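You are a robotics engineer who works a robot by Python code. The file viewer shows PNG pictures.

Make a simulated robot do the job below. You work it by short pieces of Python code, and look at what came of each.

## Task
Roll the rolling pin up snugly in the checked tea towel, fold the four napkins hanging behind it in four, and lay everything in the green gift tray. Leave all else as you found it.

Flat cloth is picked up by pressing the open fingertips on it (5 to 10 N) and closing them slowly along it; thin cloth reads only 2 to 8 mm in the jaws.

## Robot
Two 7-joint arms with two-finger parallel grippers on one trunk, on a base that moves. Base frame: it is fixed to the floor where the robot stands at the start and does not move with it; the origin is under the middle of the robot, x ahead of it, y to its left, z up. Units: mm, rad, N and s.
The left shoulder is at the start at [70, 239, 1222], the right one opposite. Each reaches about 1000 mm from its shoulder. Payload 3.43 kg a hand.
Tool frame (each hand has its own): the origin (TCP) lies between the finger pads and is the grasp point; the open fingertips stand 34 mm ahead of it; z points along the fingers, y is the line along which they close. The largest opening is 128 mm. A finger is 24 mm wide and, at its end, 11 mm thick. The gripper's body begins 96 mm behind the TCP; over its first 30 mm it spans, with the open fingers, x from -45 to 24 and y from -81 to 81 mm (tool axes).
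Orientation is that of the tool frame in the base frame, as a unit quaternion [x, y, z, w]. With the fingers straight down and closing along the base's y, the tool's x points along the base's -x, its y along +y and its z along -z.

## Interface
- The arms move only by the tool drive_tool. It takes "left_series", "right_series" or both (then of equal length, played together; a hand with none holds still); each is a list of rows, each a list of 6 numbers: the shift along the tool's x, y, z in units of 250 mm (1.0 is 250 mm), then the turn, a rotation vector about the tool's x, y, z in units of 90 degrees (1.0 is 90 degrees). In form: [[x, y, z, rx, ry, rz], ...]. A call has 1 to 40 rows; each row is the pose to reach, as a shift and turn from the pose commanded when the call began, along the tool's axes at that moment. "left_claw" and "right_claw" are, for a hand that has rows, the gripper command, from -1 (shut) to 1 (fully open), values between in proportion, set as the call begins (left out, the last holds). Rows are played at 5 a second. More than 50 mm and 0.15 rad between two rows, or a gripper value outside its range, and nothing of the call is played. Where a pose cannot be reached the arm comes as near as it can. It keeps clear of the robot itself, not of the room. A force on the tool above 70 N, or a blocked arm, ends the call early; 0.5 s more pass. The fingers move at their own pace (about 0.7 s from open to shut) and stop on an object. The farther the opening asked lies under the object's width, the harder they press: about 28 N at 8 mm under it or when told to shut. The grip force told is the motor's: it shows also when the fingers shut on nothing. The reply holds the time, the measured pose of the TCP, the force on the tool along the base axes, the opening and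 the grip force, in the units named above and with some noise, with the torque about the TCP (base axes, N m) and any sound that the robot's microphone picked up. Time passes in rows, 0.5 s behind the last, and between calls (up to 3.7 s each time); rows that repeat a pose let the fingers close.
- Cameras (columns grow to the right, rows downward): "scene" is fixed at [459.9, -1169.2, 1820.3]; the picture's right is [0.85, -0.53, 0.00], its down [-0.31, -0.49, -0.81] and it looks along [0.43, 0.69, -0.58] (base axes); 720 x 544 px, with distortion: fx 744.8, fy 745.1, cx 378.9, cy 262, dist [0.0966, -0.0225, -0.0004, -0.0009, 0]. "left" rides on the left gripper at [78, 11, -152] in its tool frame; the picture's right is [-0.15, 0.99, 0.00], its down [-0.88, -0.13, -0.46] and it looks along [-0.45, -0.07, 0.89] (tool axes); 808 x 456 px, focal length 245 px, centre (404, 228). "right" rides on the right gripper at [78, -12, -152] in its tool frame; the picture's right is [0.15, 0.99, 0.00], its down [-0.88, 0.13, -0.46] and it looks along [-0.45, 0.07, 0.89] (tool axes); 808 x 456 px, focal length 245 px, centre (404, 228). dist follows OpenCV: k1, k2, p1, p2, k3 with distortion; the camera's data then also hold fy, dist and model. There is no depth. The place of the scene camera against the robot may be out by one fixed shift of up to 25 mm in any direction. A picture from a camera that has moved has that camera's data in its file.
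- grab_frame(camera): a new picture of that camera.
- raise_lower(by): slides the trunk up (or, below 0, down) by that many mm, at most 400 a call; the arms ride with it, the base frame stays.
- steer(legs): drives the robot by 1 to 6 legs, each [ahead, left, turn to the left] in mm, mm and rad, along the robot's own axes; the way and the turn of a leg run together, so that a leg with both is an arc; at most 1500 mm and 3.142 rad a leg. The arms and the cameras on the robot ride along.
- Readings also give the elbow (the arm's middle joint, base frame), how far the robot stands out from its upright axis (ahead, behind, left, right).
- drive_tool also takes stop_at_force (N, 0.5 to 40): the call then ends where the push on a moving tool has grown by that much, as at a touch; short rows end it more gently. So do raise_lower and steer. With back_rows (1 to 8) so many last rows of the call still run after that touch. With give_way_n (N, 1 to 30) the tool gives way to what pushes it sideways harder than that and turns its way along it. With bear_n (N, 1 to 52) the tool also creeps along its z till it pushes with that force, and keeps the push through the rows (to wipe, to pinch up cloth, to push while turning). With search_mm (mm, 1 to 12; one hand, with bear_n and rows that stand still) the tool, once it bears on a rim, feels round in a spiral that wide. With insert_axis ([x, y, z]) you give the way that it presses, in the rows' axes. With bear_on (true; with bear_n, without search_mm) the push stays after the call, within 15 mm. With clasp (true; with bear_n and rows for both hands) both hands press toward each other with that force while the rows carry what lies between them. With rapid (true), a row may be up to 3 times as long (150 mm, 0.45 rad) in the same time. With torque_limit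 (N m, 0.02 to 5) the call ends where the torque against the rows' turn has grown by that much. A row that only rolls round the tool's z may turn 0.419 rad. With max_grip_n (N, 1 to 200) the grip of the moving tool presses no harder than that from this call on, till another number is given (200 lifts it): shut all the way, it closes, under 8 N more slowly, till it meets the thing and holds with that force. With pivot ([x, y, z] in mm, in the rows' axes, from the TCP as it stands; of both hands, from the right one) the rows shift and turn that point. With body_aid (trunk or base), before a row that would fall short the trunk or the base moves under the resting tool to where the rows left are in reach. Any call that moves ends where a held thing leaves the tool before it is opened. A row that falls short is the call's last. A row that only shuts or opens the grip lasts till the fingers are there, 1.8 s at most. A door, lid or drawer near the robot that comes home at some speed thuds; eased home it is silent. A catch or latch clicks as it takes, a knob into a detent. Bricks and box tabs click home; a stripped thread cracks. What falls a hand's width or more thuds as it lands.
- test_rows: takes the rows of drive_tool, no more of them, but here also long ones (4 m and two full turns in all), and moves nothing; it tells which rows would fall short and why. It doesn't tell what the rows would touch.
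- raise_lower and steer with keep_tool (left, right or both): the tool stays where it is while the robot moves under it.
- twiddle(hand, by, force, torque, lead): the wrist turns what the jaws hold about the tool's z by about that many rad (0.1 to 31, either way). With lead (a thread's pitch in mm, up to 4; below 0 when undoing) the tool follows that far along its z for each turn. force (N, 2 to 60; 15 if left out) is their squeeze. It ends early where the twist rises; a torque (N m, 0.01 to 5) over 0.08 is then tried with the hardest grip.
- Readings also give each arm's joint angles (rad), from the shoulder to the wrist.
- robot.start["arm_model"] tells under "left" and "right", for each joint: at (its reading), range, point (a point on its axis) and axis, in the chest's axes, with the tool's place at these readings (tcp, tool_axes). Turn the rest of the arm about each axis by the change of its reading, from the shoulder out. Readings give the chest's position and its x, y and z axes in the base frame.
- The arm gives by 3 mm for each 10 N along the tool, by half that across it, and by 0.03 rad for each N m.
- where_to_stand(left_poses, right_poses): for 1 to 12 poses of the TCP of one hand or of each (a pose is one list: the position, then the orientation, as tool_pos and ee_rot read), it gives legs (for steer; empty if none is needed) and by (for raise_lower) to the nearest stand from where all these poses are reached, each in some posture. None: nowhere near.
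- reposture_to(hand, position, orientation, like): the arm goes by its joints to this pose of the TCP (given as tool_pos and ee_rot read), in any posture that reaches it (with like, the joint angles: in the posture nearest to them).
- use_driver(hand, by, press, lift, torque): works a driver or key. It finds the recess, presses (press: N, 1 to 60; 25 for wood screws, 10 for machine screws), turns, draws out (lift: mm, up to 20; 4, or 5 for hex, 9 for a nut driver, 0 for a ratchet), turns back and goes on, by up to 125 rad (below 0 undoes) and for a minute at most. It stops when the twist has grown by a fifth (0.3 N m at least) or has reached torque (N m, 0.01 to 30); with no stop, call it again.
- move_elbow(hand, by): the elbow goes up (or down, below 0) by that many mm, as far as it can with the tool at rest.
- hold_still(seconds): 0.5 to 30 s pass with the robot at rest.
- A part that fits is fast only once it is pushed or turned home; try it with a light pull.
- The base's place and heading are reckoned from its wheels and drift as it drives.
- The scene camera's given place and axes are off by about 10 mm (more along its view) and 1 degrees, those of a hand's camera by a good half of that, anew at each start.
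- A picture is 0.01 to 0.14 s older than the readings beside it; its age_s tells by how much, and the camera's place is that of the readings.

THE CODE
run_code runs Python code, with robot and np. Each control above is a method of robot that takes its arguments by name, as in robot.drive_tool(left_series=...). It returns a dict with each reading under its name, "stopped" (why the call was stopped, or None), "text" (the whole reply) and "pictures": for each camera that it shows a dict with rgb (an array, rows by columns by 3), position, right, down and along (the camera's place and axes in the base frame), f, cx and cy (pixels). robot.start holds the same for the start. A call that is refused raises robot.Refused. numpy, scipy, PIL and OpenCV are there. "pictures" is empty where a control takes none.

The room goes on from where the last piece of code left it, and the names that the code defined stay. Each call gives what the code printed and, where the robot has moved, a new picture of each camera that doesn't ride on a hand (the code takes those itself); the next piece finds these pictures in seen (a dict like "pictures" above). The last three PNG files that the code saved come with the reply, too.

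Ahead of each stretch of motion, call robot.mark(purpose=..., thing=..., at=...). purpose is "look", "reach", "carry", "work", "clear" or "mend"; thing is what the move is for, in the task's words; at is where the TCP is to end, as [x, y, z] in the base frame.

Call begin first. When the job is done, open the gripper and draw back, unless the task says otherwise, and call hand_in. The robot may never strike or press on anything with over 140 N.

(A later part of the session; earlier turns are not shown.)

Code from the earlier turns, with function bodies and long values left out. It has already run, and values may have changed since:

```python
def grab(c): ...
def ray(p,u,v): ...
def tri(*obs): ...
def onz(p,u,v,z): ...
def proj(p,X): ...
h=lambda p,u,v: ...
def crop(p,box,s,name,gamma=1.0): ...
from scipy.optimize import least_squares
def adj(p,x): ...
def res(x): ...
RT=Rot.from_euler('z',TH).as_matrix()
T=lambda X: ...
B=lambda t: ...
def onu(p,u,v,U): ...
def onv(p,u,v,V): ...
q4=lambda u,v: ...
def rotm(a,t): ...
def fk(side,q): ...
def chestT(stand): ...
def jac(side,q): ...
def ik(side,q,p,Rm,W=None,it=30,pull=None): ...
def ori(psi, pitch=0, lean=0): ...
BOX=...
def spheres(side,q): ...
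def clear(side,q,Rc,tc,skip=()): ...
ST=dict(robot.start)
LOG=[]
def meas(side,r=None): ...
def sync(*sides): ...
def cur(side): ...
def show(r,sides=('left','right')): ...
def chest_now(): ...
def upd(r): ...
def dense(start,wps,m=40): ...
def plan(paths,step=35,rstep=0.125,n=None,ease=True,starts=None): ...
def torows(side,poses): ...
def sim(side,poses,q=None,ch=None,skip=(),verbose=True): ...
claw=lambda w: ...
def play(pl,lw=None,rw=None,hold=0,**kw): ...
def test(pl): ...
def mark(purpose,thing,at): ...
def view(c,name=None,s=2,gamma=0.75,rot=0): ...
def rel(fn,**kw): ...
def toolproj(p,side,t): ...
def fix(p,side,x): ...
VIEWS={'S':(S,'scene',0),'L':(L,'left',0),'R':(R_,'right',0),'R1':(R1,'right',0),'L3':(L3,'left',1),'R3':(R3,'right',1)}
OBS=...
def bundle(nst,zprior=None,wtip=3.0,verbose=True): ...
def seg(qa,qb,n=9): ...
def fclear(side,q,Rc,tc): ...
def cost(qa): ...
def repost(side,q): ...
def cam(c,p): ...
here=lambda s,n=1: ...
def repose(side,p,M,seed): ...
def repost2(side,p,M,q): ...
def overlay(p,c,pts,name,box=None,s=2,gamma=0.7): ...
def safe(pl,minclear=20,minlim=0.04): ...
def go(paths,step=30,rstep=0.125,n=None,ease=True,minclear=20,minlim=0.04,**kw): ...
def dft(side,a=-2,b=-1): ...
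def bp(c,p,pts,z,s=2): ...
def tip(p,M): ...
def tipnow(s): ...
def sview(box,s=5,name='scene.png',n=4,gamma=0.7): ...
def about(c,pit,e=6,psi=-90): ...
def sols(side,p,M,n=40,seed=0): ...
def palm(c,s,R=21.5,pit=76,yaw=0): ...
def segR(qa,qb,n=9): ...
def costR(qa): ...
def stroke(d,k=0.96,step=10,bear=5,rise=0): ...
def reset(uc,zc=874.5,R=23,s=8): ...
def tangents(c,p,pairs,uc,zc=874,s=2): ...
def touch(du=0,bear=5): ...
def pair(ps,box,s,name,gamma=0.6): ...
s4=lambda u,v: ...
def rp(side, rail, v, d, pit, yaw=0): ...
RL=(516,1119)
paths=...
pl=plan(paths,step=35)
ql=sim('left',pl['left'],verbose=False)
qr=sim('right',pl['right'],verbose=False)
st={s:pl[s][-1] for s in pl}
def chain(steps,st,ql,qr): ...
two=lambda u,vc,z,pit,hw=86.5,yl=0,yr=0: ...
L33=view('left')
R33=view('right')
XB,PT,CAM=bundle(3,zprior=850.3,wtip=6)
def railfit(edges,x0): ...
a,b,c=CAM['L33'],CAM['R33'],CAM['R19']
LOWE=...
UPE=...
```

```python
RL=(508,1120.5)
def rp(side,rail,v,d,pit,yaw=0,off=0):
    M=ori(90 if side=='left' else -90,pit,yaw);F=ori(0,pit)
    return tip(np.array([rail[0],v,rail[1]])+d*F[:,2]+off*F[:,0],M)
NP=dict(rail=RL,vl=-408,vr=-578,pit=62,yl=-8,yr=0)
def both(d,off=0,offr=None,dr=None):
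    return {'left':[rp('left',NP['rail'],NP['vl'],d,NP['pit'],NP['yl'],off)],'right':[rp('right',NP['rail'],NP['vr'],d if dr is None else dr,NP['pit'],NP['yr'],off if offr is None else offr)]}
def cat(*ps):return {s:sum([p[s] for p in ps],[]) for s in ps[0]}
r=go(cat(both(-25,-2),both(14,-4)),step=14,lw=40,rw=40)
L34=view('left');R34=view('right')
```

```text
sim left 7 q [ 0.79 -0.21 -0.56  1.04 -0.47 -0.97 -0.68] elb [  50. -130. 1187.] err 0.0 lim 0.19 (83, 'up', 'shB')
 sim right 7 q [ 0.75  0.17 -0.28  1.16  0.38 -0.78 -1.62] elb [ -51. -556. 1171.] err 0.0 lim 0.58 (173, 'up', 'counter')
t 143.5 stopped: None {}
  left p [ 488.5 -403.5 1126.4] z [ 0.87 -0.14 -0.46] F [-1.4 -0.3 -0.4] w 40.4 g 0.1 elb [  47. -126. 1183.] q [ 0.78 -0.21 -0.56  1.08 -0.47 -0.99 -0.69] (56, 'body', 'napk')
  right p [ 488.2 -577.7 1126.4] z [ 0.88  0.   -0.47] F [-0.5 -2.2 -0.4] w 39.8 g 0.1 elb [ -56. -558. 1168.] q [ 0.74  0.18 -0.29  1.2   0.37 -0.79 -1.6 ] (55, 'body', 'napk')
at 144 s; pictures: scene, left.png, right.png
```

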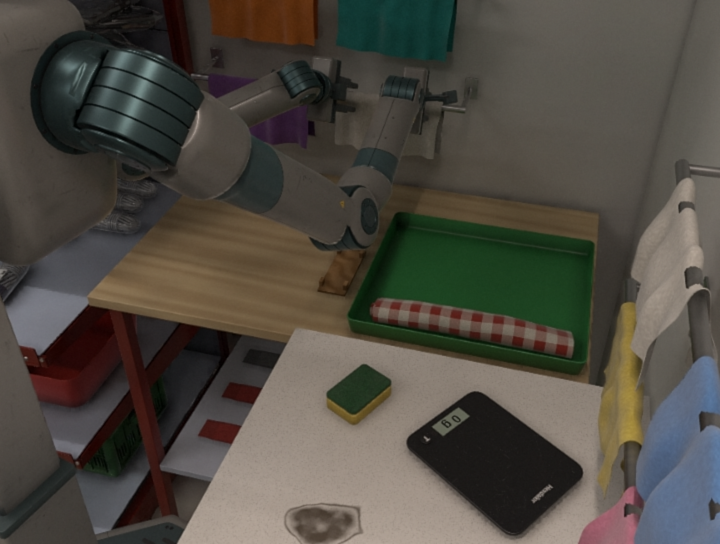

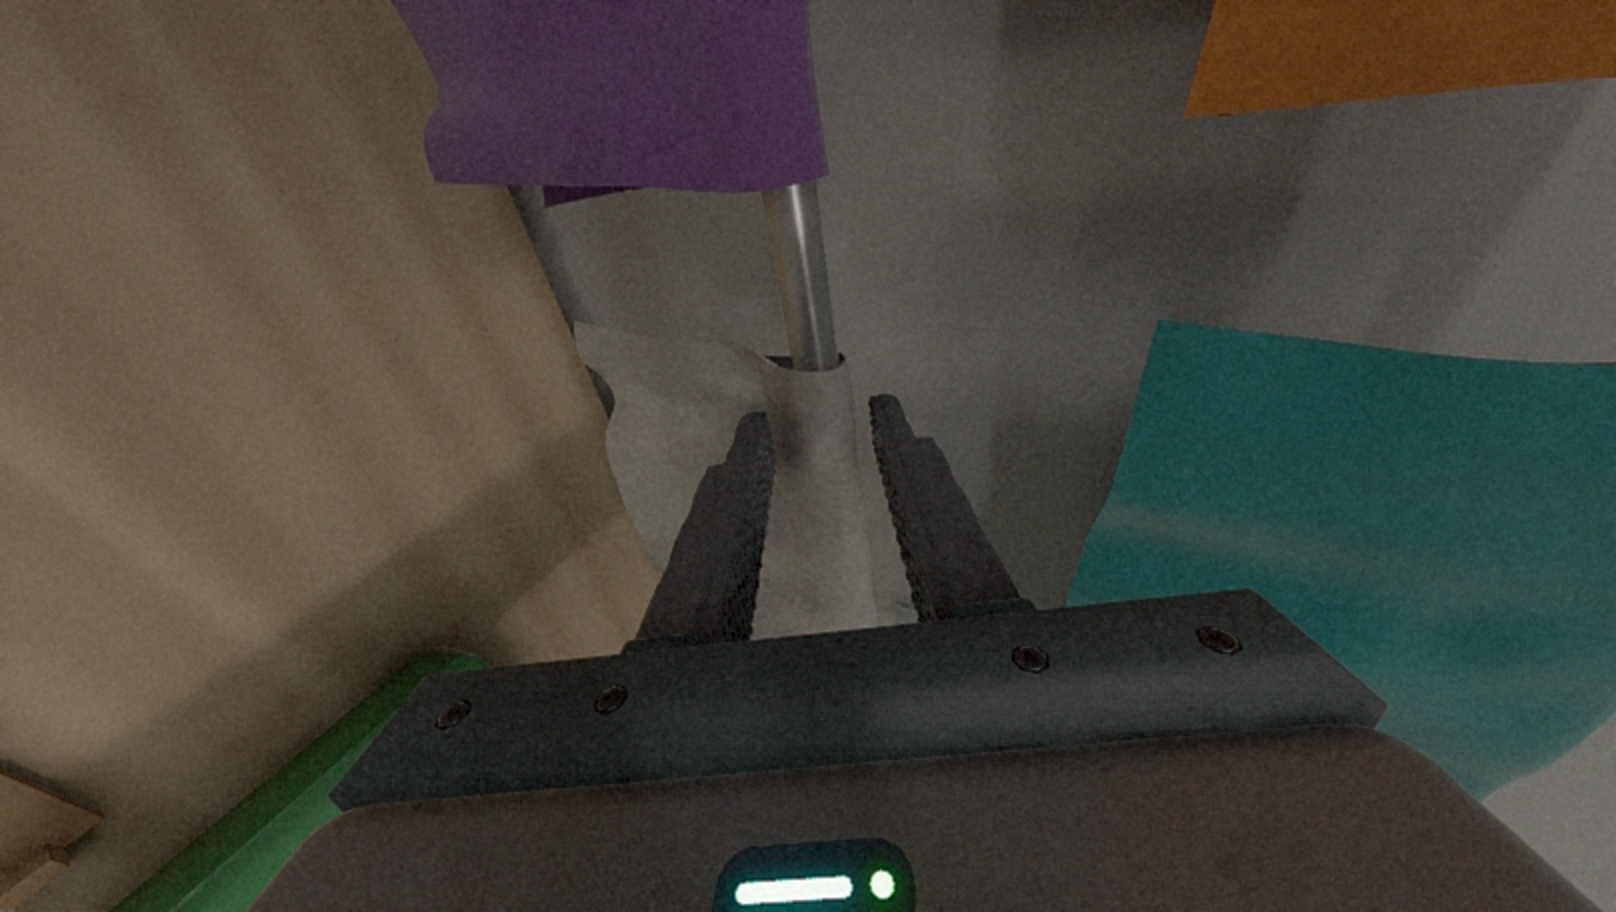

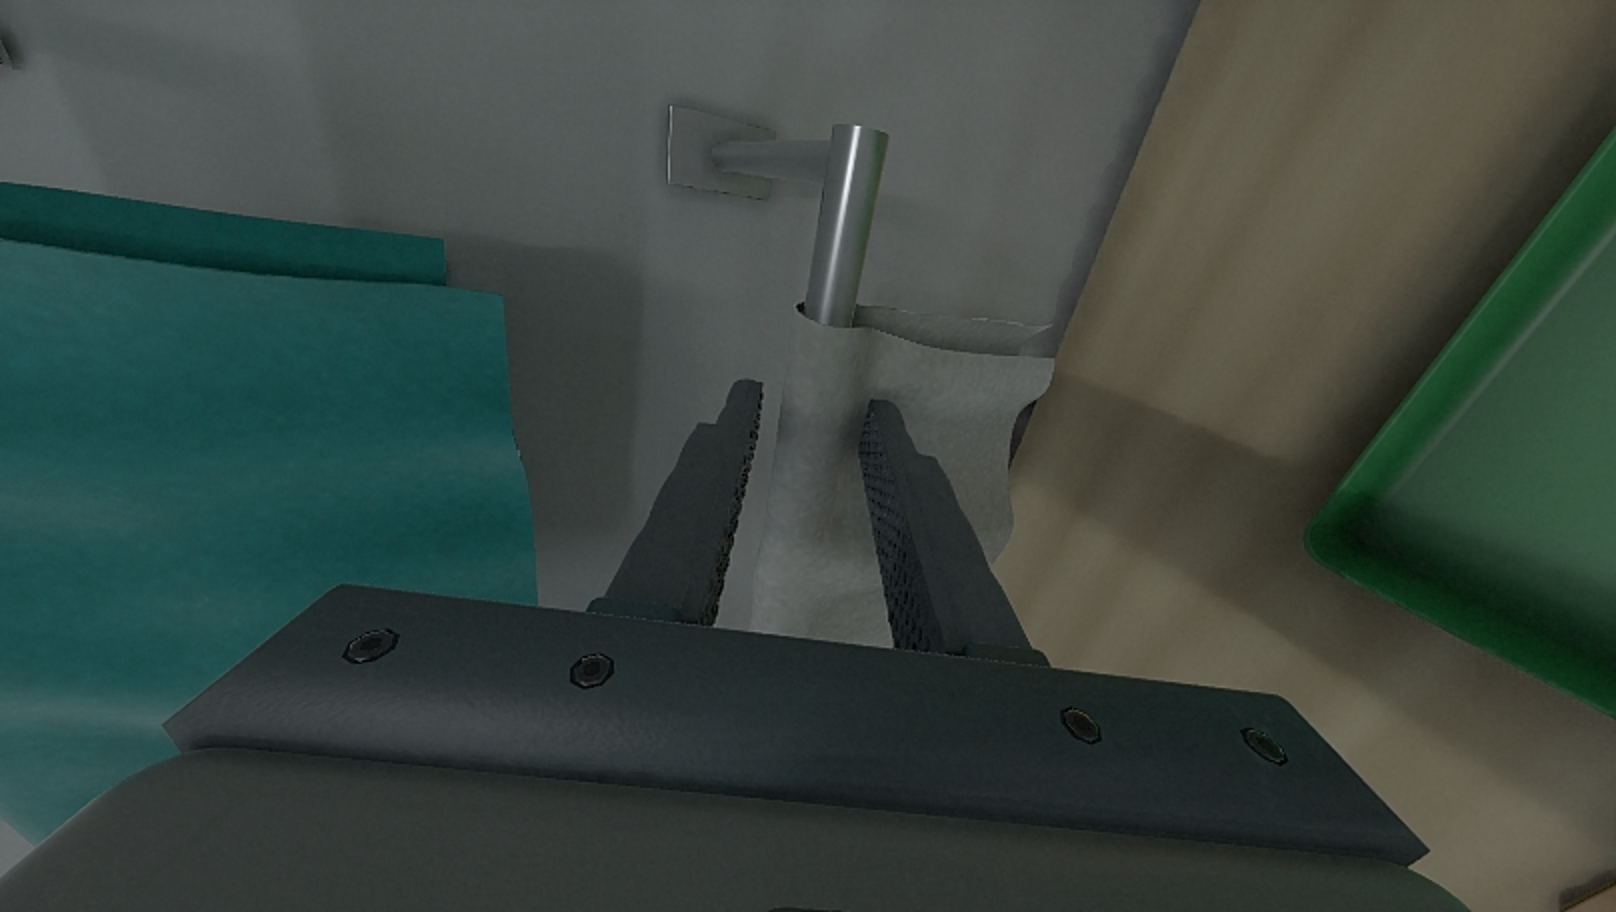

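```python
VIEWS['L34']=(L34,'left',2);VIEWS['R34']=(R34,'right',2)
OBS['pFBR']+=[('L34',435,181)];OBS['pBBR']+=[('L34',545,207)];OBS['oFBR']+=[('L34',1184,116)];OBS['tFBL']+=[('L34',1159,320)];OBS['pTR']+=[('L34',828,174)]
OBS['tFBR']+=[('R34',503,295)];OBS['tBBR']+=[('R34',444,239)];OBS['railR']+=[('R34',861,130)];OBS['trayBL']+=[('R34',1306,537)]
XB,PT,CAM=bundle(3,zprior=850.3,wtip=4)
for n in ('railR','pTR','pFBR','pBBR','oFBR','tFBL','tFBR','tBBR'):print(n,T(PT[n]).round(1),[tuple((proj(CAM[c],PT[n])*2+.5-[u,v]).round(0).astype(int).tolist()) for c,u,v in OBS[n]])
def edges_low():
    a,b,c,d,e=CAM['L33'],CAM['R33'],CAM['R19'],CAM['L34'],CAM['R34']
    return [(a,760,187,-1),(a,781,315,-1),(a,797,180,1),(a,813,308,1),(b,838,158,1),(b,818,290,1),(b,876,162,-1),(b,854,298,-1),(c,1400,357,1),(c,1587,371,1),(c,1383,388,-1),(c,1568,407,-1),
    (d,762,194,-1),(d,793,365,-1),(d,817,182,1),(d,839,360,1),(e,833,128,1),(e,804,305,1),(e,889,135,-1),(e,853,322,-1)]
xl=railfit(edges_low(),[516,1119,7,0,0])
a,b,c=CAM['L33'],CAM['R33'],CAM['R19']
xu=railfit([(a,1549,98,-1),(a,1438,295,-1),(a,1616,135,1),(a,1519,300,1),(b,0,105,1),(b,32,172,1),(b,58,0,-1),(b,133,195,-1),(c,992,45,1),(c,992,63,-1)],[550,1355,7,0,0])
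for s,p in(('left',L34),('right',R34)):
    q=cam(s,p);print(s,[toolproj(q,s,t).round(0) for t in[(12,-20,34),(-12,-20,34),(12,20,34),(-12,20,34)]])
pair([L34],(350,150,470,270),7,'a.png');pair([R34],(350,130,470,250),7,'b.png')
```

```text
cost 44.9 z 849.8
S [-21.654 -12.742  -0.217  -0.013   0.002  -0.012] 
L [ 2.644 -3.075 -0.57   0.006  0.009  0.003] 
R [-4.369 -0.366  8.7    0.008 -0.004 -0.009] 
odo [-2.079  8.365 -0.011 -1.142 -1.976 -0.012]
railR [ 511.8 -672.  1116.5] [(1, 1), (0, 0), (-1, 0)]
pTR [ 509.7 -316.1 1130.8] [(2, -1), (-1, 1), (0, -1), (-1, 0)]
pFBR [ 490.9 -300.8  978.8] [(1, 2), (1, 1), (-1, -1), (1, 0), (1, 0), (0, -1), (0, -1)]
pBBR [ 513.9 -315.9 1003. ] [(0, 0), (0, 1), (0, -1), (1, 0), (1, 2), (0, 0), (0, 0)]
oFBR [ 537.5 -316.  1213.7] [(1, -1), (0, 2), (0, 0), (0, 0)]
tFBL [ 540.5 -367.9 1219.6] [(1, 0), (0, 1), (-1, 0)]
tFBR [ 536.4 -614.1 1210.7] [(-1, 1), (-2, 1), (0, -1)]
tBBR [ 559.5 -624.1 1225.2] [(0, -1), (-2, 0), (0, 0)]
[ 505.405 1120.415    7.846    0.002   -0.   ] [ 0.6 -0.5  0.3 -0.8  0.5  0.2  0.7 -0.8 -0.2 -0.4  0.   0.5  0.1  0.   0.3  0.3 -0.3  0.2 -0.  -0.5  0.2 -0. ]
[ 548.362 1351.777    7.648    0.002    0.002] [-1.  -0.5 -1.4  0.8  0.7  0.8 -0.7  0.2 -1.   2.1  0.2  0.3]
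left [array([768., 408.]), array([778., 460.]), array([866., 395.]), array([871., 448.])]
right [array([767., 382.]), array([760., 438.]), array([871., 397.]), array([858., 453.])]
at 144 s; pictures: a.png, b.png
```

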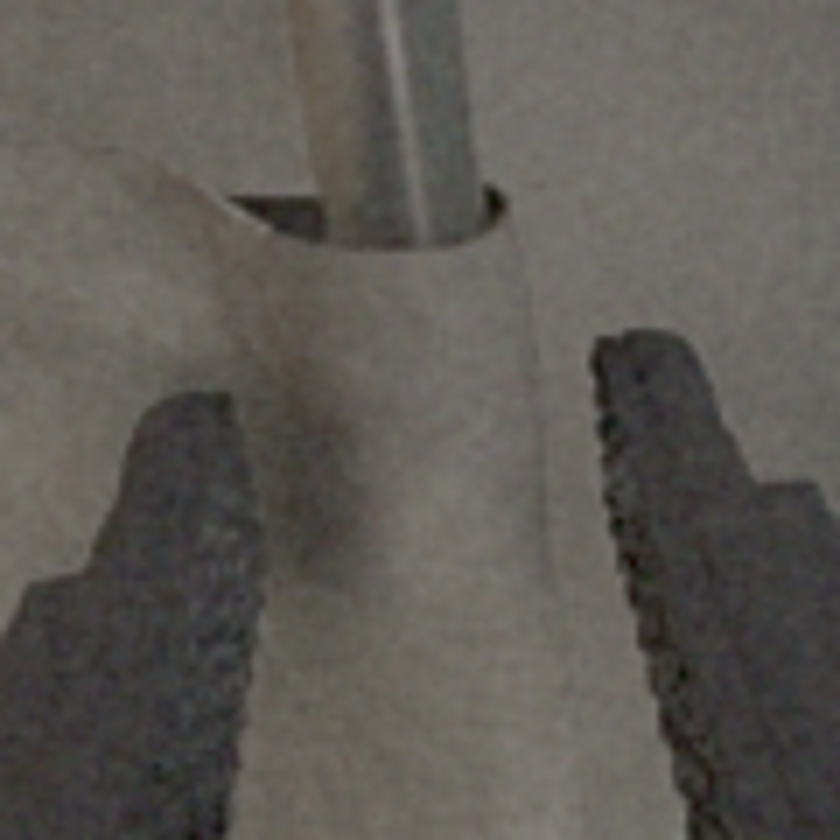

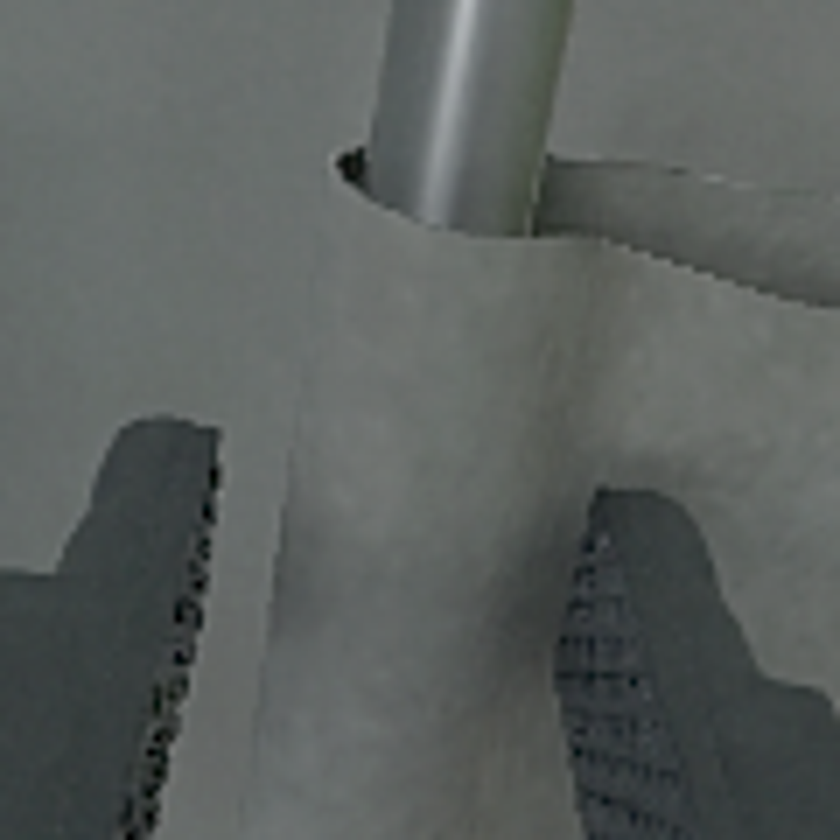

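```python
mark('work','white napkin',[470,-491,1140])
NP['rail']=RL=(507.3,1119.3)
pl=plan(both(14.5,-4.5),step=3);
for s in pl:pl[s]=pl[s]+[pl[s][-1]]*3
r=play(pl,lw=0,rw=0,max_grip_n=5)
def nforce():
    F=ori(0,NP['pit'])
    for s in('left','right'):
        f=(np.array(ST[s+'_contact_force'])-F0[s])@RT;t=tipnow(s)*0+T(meas(s)[0])+34*(RT.T@meas(s)[1])[:,2]-[NP['rail'][0],0,NP['rail'][1]];t[1]=0
        print('  ',s,'d',round(t@F[:,2],1),'off',round(t@F[:,0],1),'F along',round(f@F[:,2],1),'F up',round(f@F[:,0],1),'w',ST[s+'_width'],'g',ST[s+'_grasp_force'])
F0={s:np.array(LOG[-2][s+'_contact_force']) for s in('left','right')}
nforce()
L35=grab('left');R35=grab('right');pair([L35,R35],(330,130,490,270),5,'a.png')
```

```text
t 145.2 stopped: None {}
  left p [ 488.6 -403.9 1126.3] z [ 0.88 -0.14 -0.46] F [ 0.2 -0.2  2. ] w 23.2 g 1.7 elb [  47. -127. 1183.] q [ 0.78 -0.21 -0.56  1.07 -0.48 -0.99 -0.68] (56, 'body', 'napk')
  right p [ 488.1 -578.2 1126.8] z [ 0.89  0.   -0.46] F [ 2.  -1.7  2.2] w 21.6 g 1.5 elb [ -57. -559. 1168.] q [ 0.74  0.19 -0.29  1.2   0.38 -0.78 -1.6 ] (56, 'body', 'napk')
   left d 13.9 off -2.5 F along 0.3 F up 2.9 w 23.2 g 1.7
   right d 13.5 off -2.2 F along 1.0 F up 3.5 w 21.6 g 1.5
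at 146 s; pictures: scene, a.png
```

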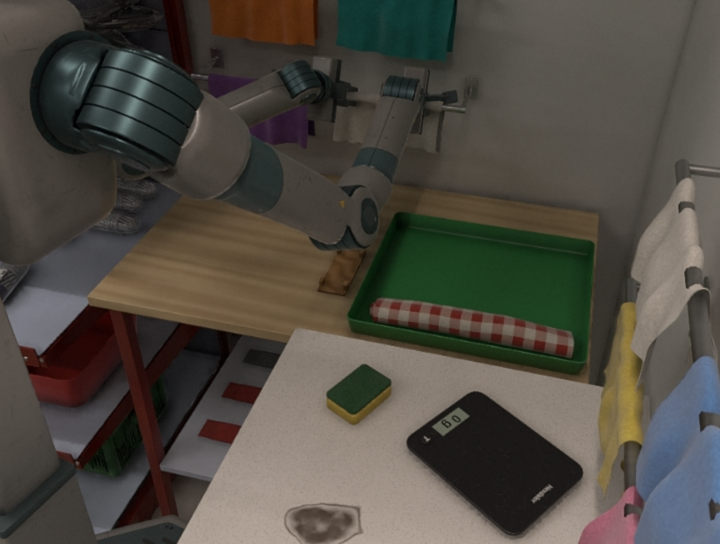

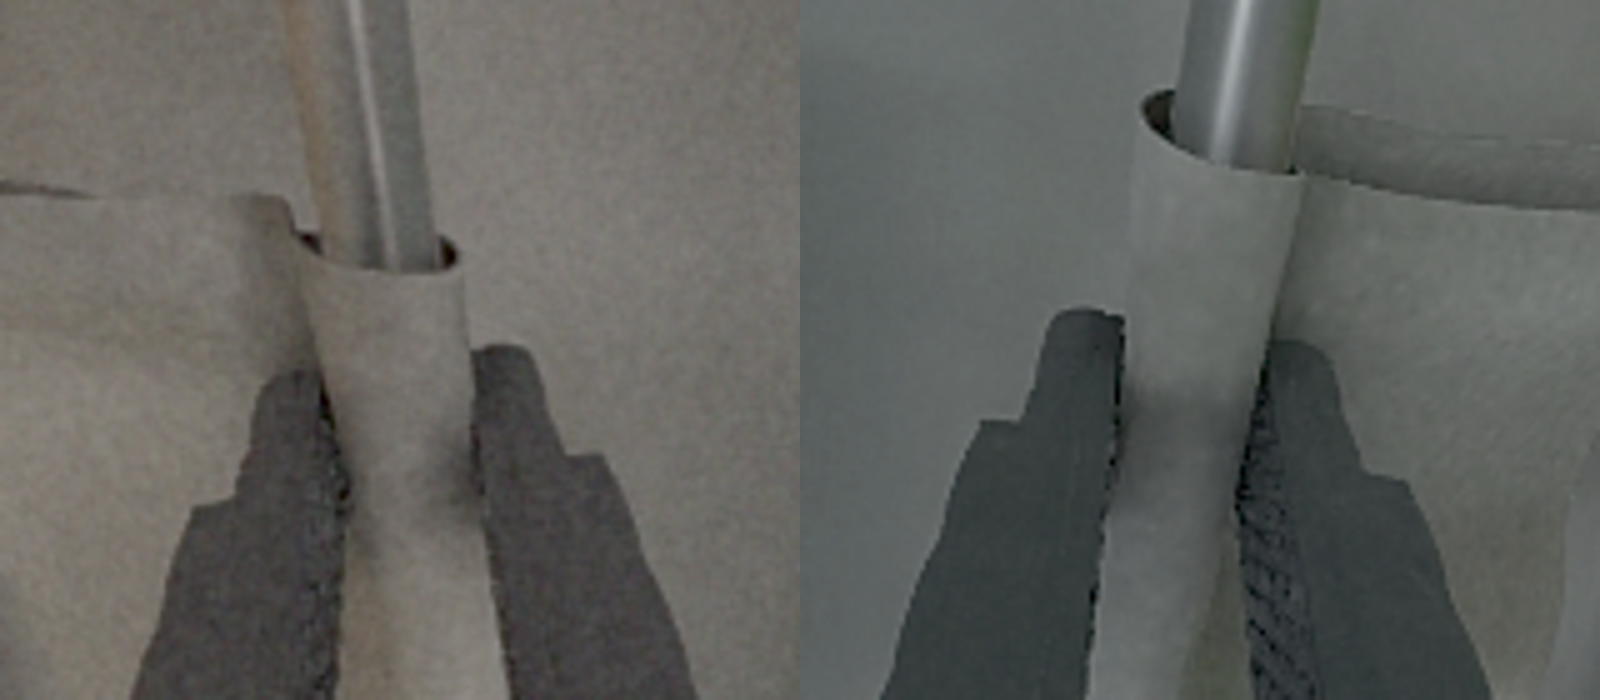

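```python
r=play(plan(both(6.5,-4.5),step=2,ease=False));nforce()
pl=plan(both(6,-1.5),step=1.5,ease=False)
r=play(pl,hold=2,lw=0,rw=0,max_grip_n=7);nforce()
L36=view('left');R36=view('right');pair([L36,R36],(330,130,490,270),5,'a.png')
```

```text
t 147.6 stopped: None {}
  left p [ 483.2 -403.3 1132. ] z [ 0.88 -0.14 -0.46] F [3.5 0.1 3.7] w 18.1 g 5.4 elb [  44. -125. 1180.] q [ 0.77 -0.21 -0.56  1.11 -0.47 -1.01 -0.7 ] (61, 'body', 'napk')
  right p [ 482.3 -577.7 1131.3] z [ 0.89  0.   -0.46] F [ 3.5 -1.9  3. ] w 18.2 g 4.2 elb [ -62. -561. 1164.] q [ 0.72  0.19 -0.29  1.24  0.37 -0.8  -1.59] (63, 'body', 'napk')
   left d 6.4 off -0.0 F along 2.4 F up 5.9 w 18.1 g 5.4
   right d 6.3 off -0.6 F along 2.0 F up 4.9 w 18.2 g 4.2
t 148.8 stopped: None {}
  left p [ 483.2 -403.3 1132.1] z [ 0.87 -0.14 -0.47] F [1.1 1.2 0.8] w 18.1 g 5.4 elb [  45. -126. 1181.] q [ 0.77 -0.21 -0.56  1.11 -0.46 -1.02 -0.7 ] (60, 'body', 'napk')
  right p [ 482.  -577.6 1131.7] z [ 0.89  0.   -0.46] F [ 2.4 -2.2  1.1] w 18.2 g 4.3 elb [ -61. -561. 1164.] q [ 0.73  0.19 -0.29  1.24  0.37 -0.81 -1.59] (62, 'body', 'napk')
   left d 6.4 off -0.1 F along 1.6 F up 2.2 w 18.1 g 5.4
   right d 5.8 off -0.6 F along 1.9 F up 2.7 w 18.2 g 4.3
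at 149 s; pictures: scene, left.png, right.png, a.png
```

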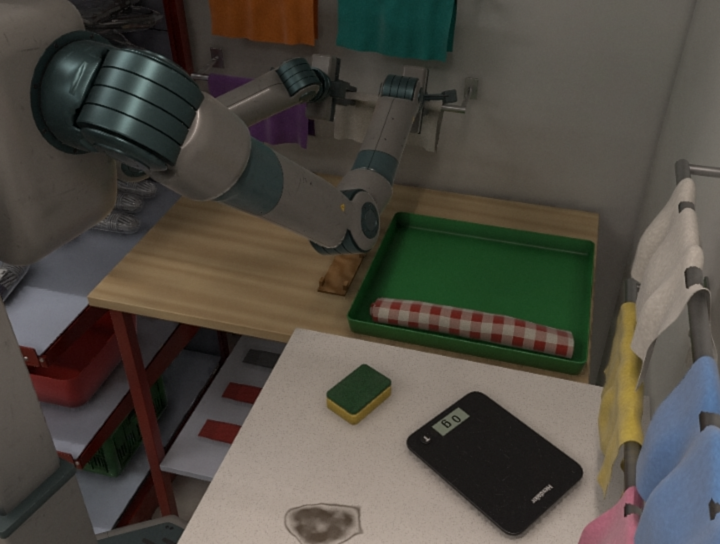

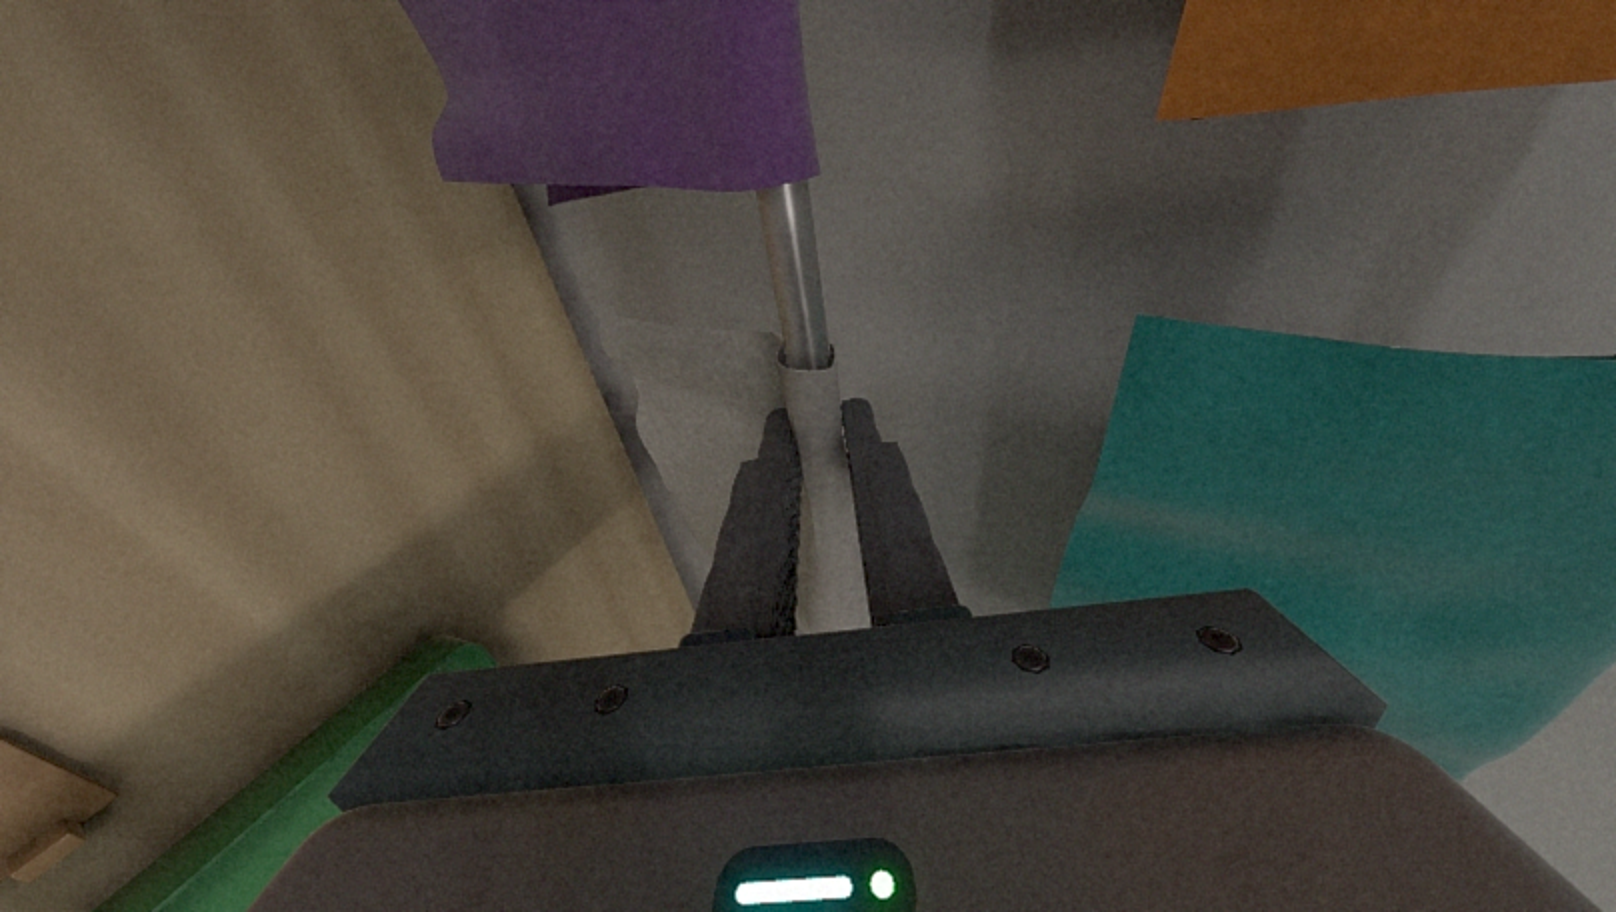

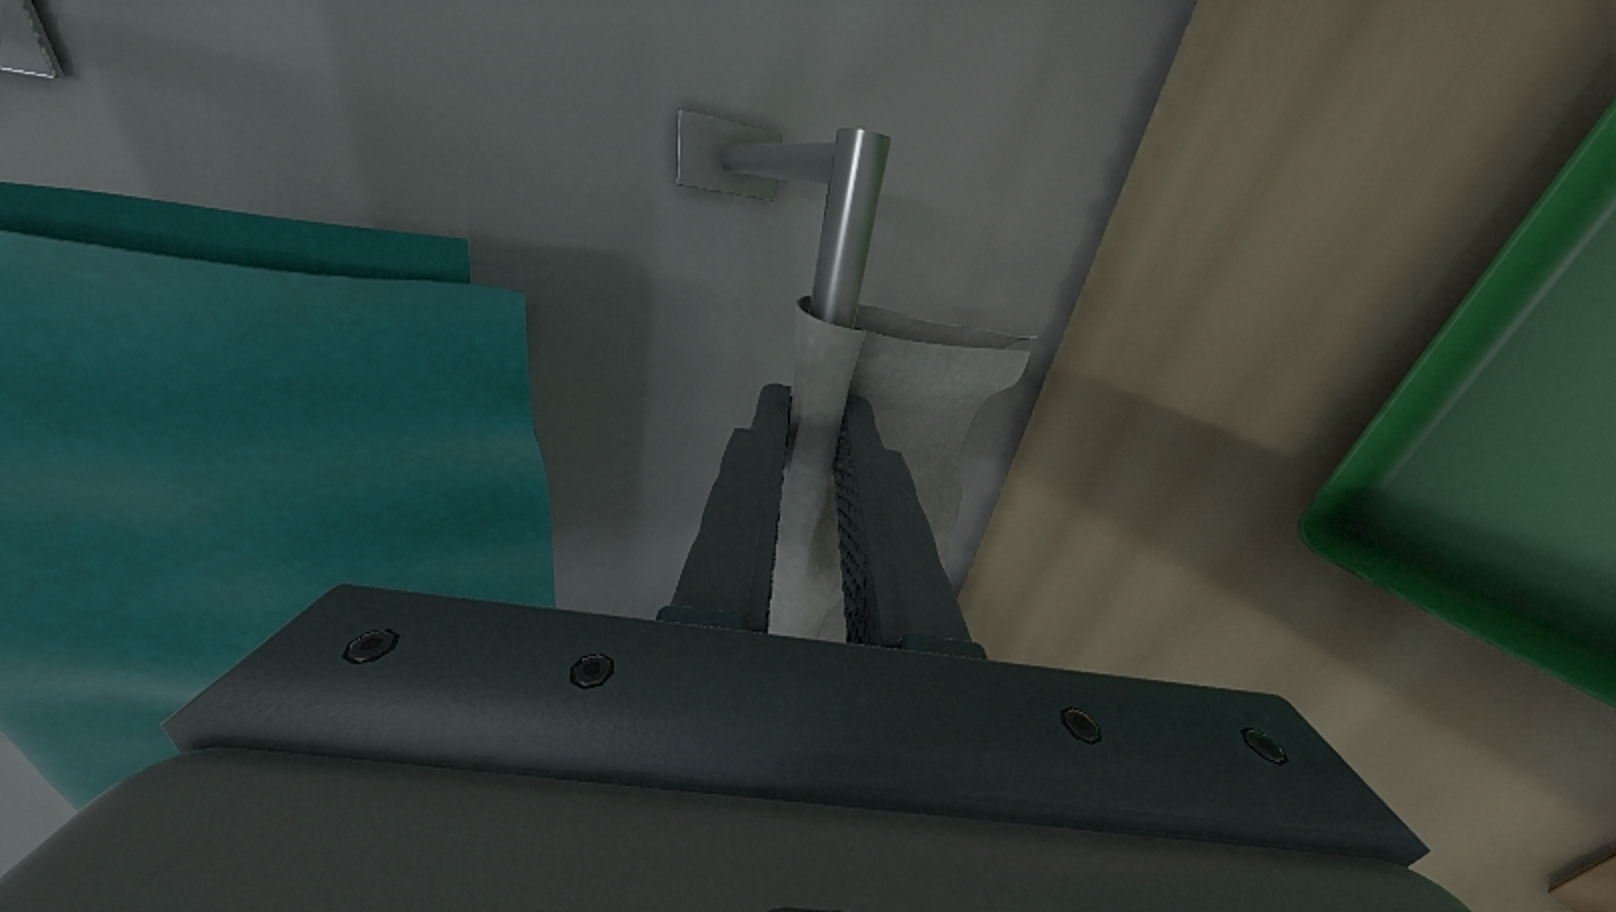

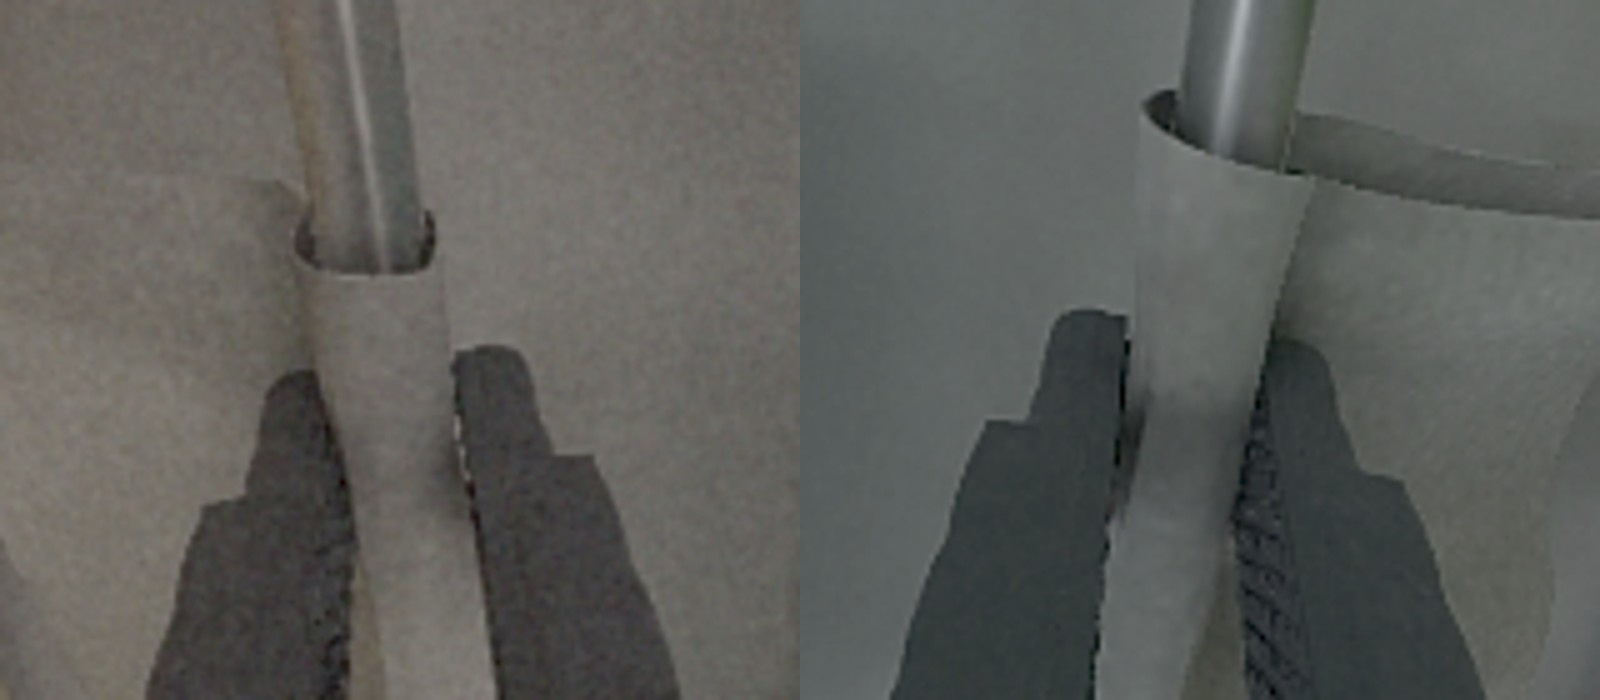

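```python
r=play(plan(both(-3,0),step=1.5,ease=False),hold=1,lw=0,rw=0,max_grip_n=9);nforce()
L37=grab('left');R37=grab('right');pair([L37,R37],(330,130,490,270),5,'a.png')
```

```text
t 150.5 stopped: None {}
  left p [ 476.3 -403.9 1135.8] z [ 0.87 -0.14 -0.47] F [ 0.8  0.7 -1.9] w 18.0 g 8.0 elb [  42. -125. 1176.] q [ 0.76 -0.21 -0.56  1.15 -0.46 -1.04 -0.71] (67, 'body', 'napk')
  right p [ 475.8 -577.6 1135. ] z [ 0.89  0.   -0.46] F [ 2.4 -1.7 -1.2] w 18.1 g 8.2 elb [ -66. -560. 1160.] q [ 0.71  0.19 -0.27  1.28  0.36 -0.84 -1.59] (68, 'body', 'napk')
   left d -1.4 off -0.1 F along 2.7 F up -0.3 w 18.0 g 8.0
   right d -1.2 off -0.7 F along 3.0 F up 0.7 w 18.1 g 8.2
at 151 s; pictures: scene, a.png
```

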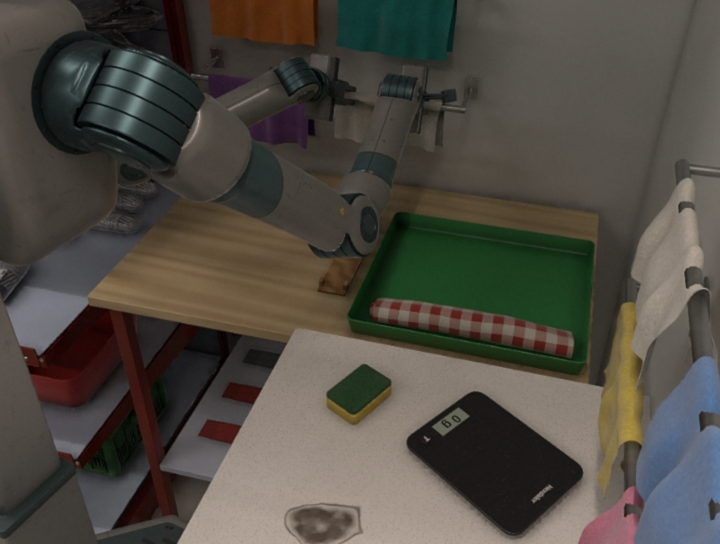

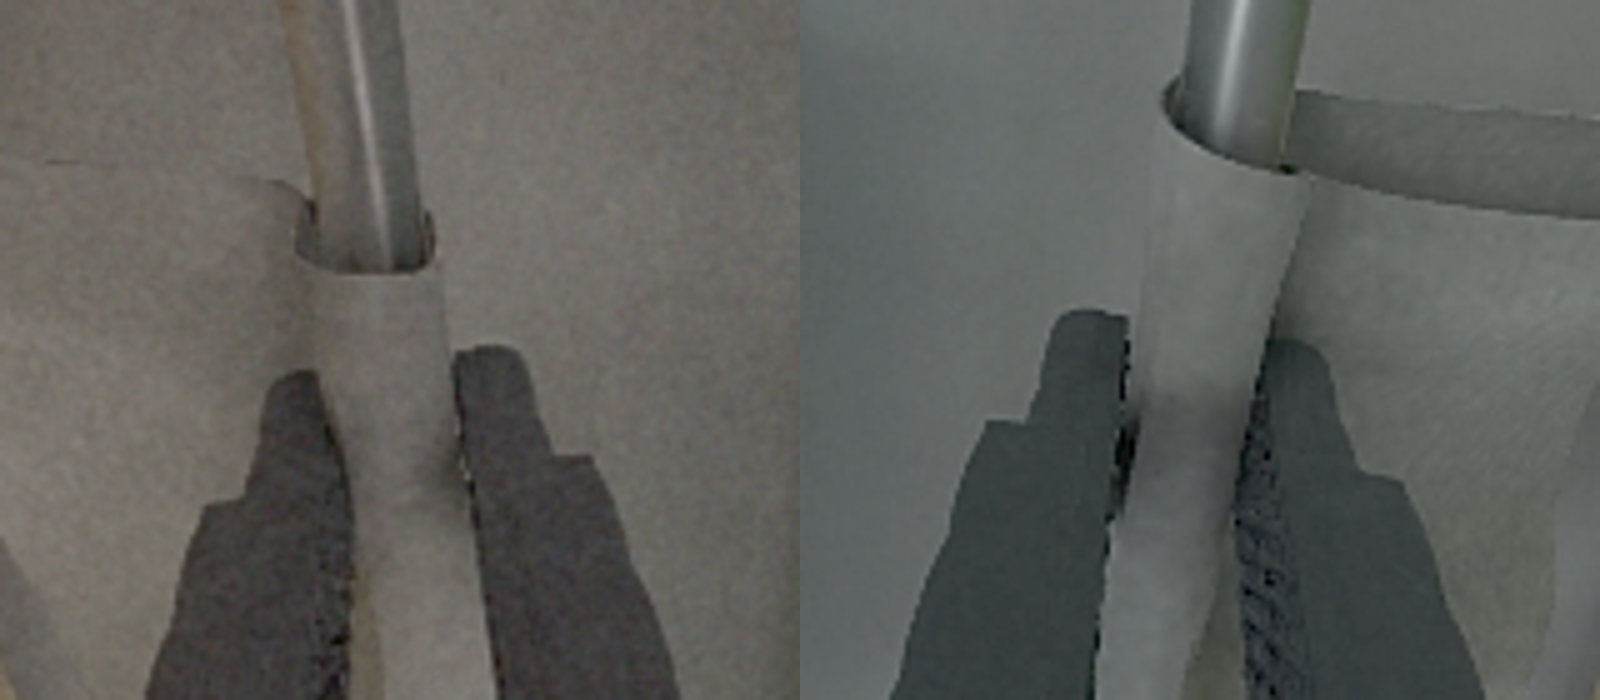

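```python
import inspect
print(NP)
view('left');view('right')
```

```text
{'rail': (507.3, 1119.3), 'vl': -408, 'vr': -578, 'pit': 62, 'yl': -8, 'yr': 0}
at 151 s; pictures: left.png, right.png
```

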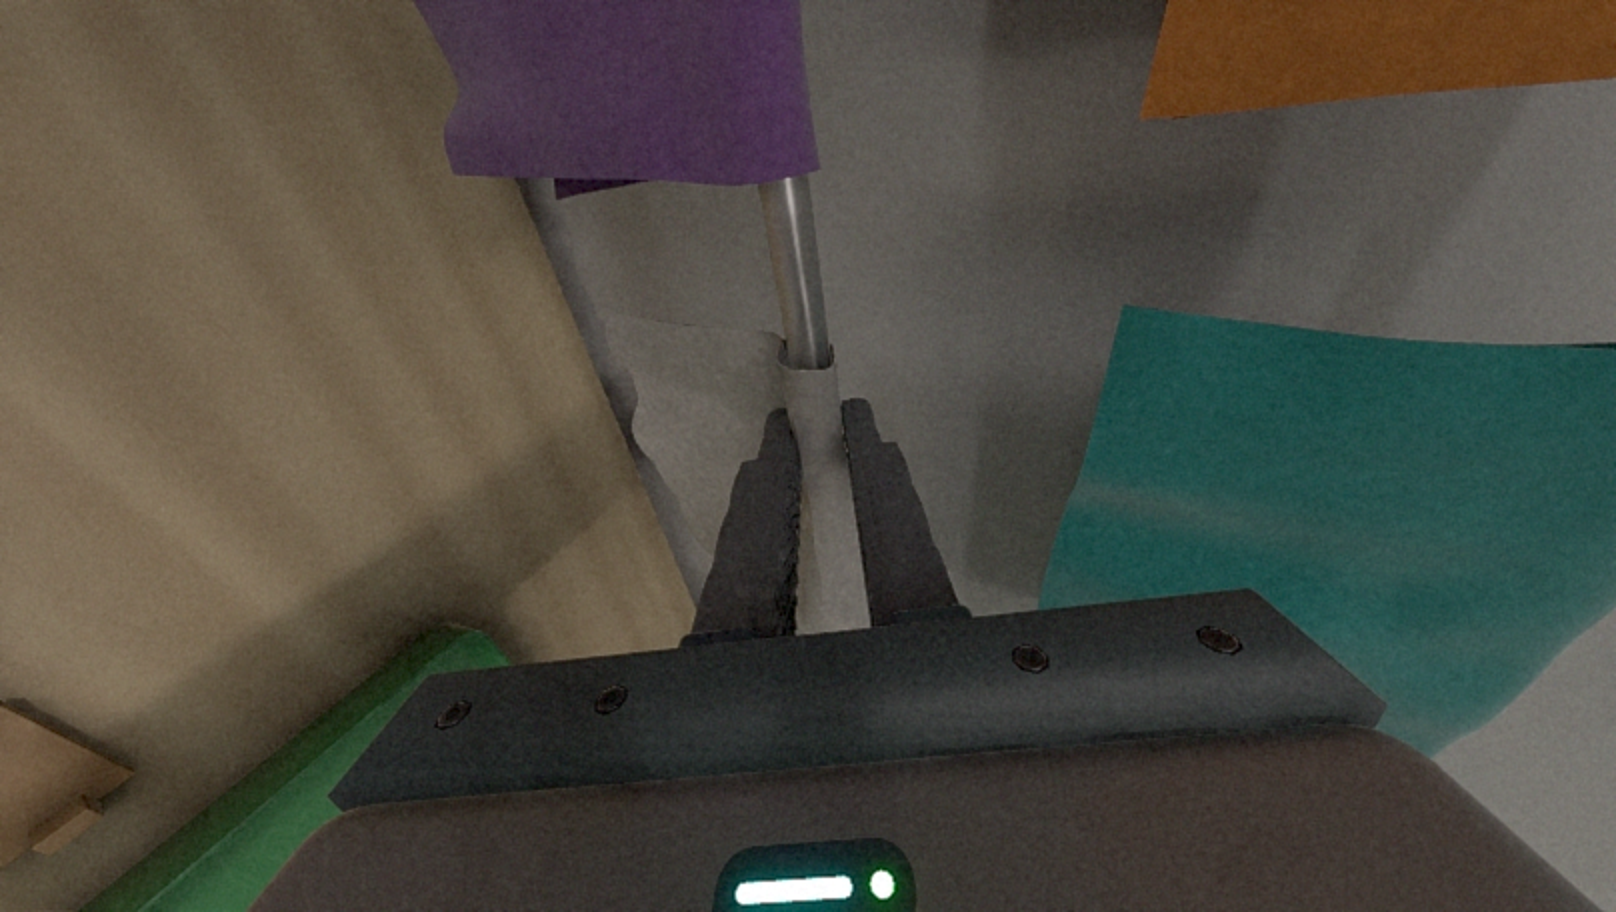

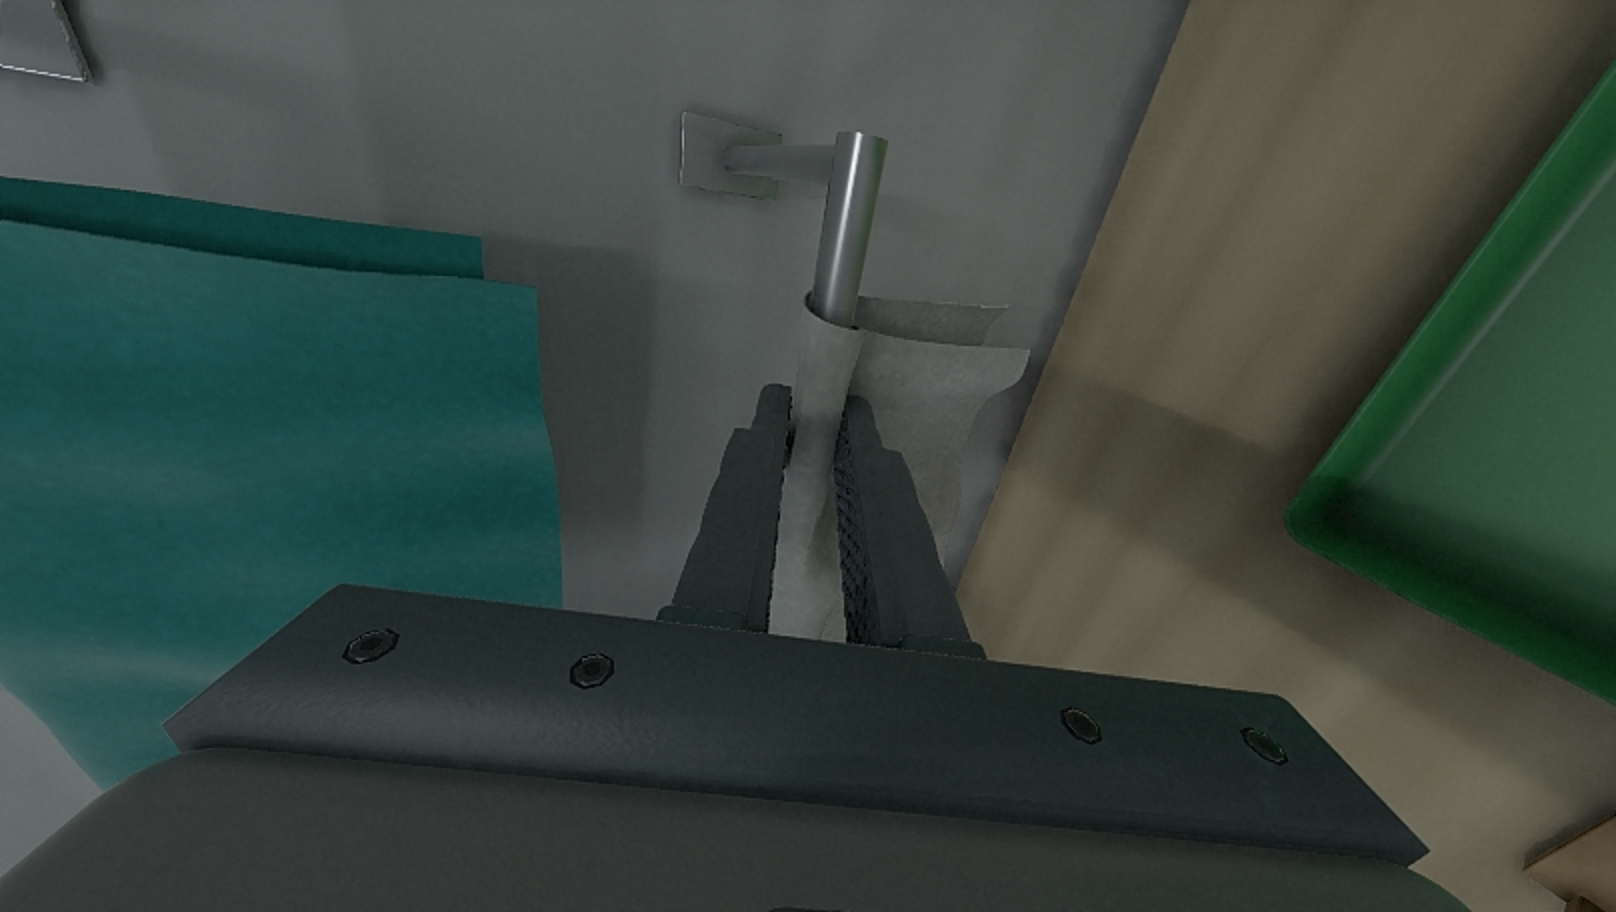

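```python
mark('work','white napkin',both(-12,0)['right'][0][0] if isinstance(both(-12,0),dict) else [500,-578,1125])
r=play(plan(both(-10,0),step=1.5,ease=False),hold=2,lw=0,rw=0,max_grip_n=9);nforce()
view('left');view('right')
```

```text
t 153.1 stopped: None {}
  left p [ 468.  -403.6 1141.2] z [ 0.87 -0.14 -0.47] F [-0.8 -0.2 -0.9] w 12.1 g 8.6 elb [  39. -124. 1173.] q [ 0.75 -0.21 -0.56  1.18 -0.46 -1.07 -0.72] (75, 'body', 'napk')
  right p [ 466.9 -578.4 1142.4] z [ 0.89 -0.   -0.47] F [-5.  -2.8  2.3] w 2.2 g 15.9 elb [ -70. -563. 1157.] q [ 0.7   0.2  -0.27  1.32  0.36 -0.86 -1.58] (77, 'body', 'napk')
   left d -11.3 off 0.8 F along 0.7 F up -0.2 w 12.1 g 8.6
   right d -12.5 off 1.6 F along -5.2 F up 0.3 w 2.2 g 15.9
at 154 s; pictures: scene, left.png, right.png
```

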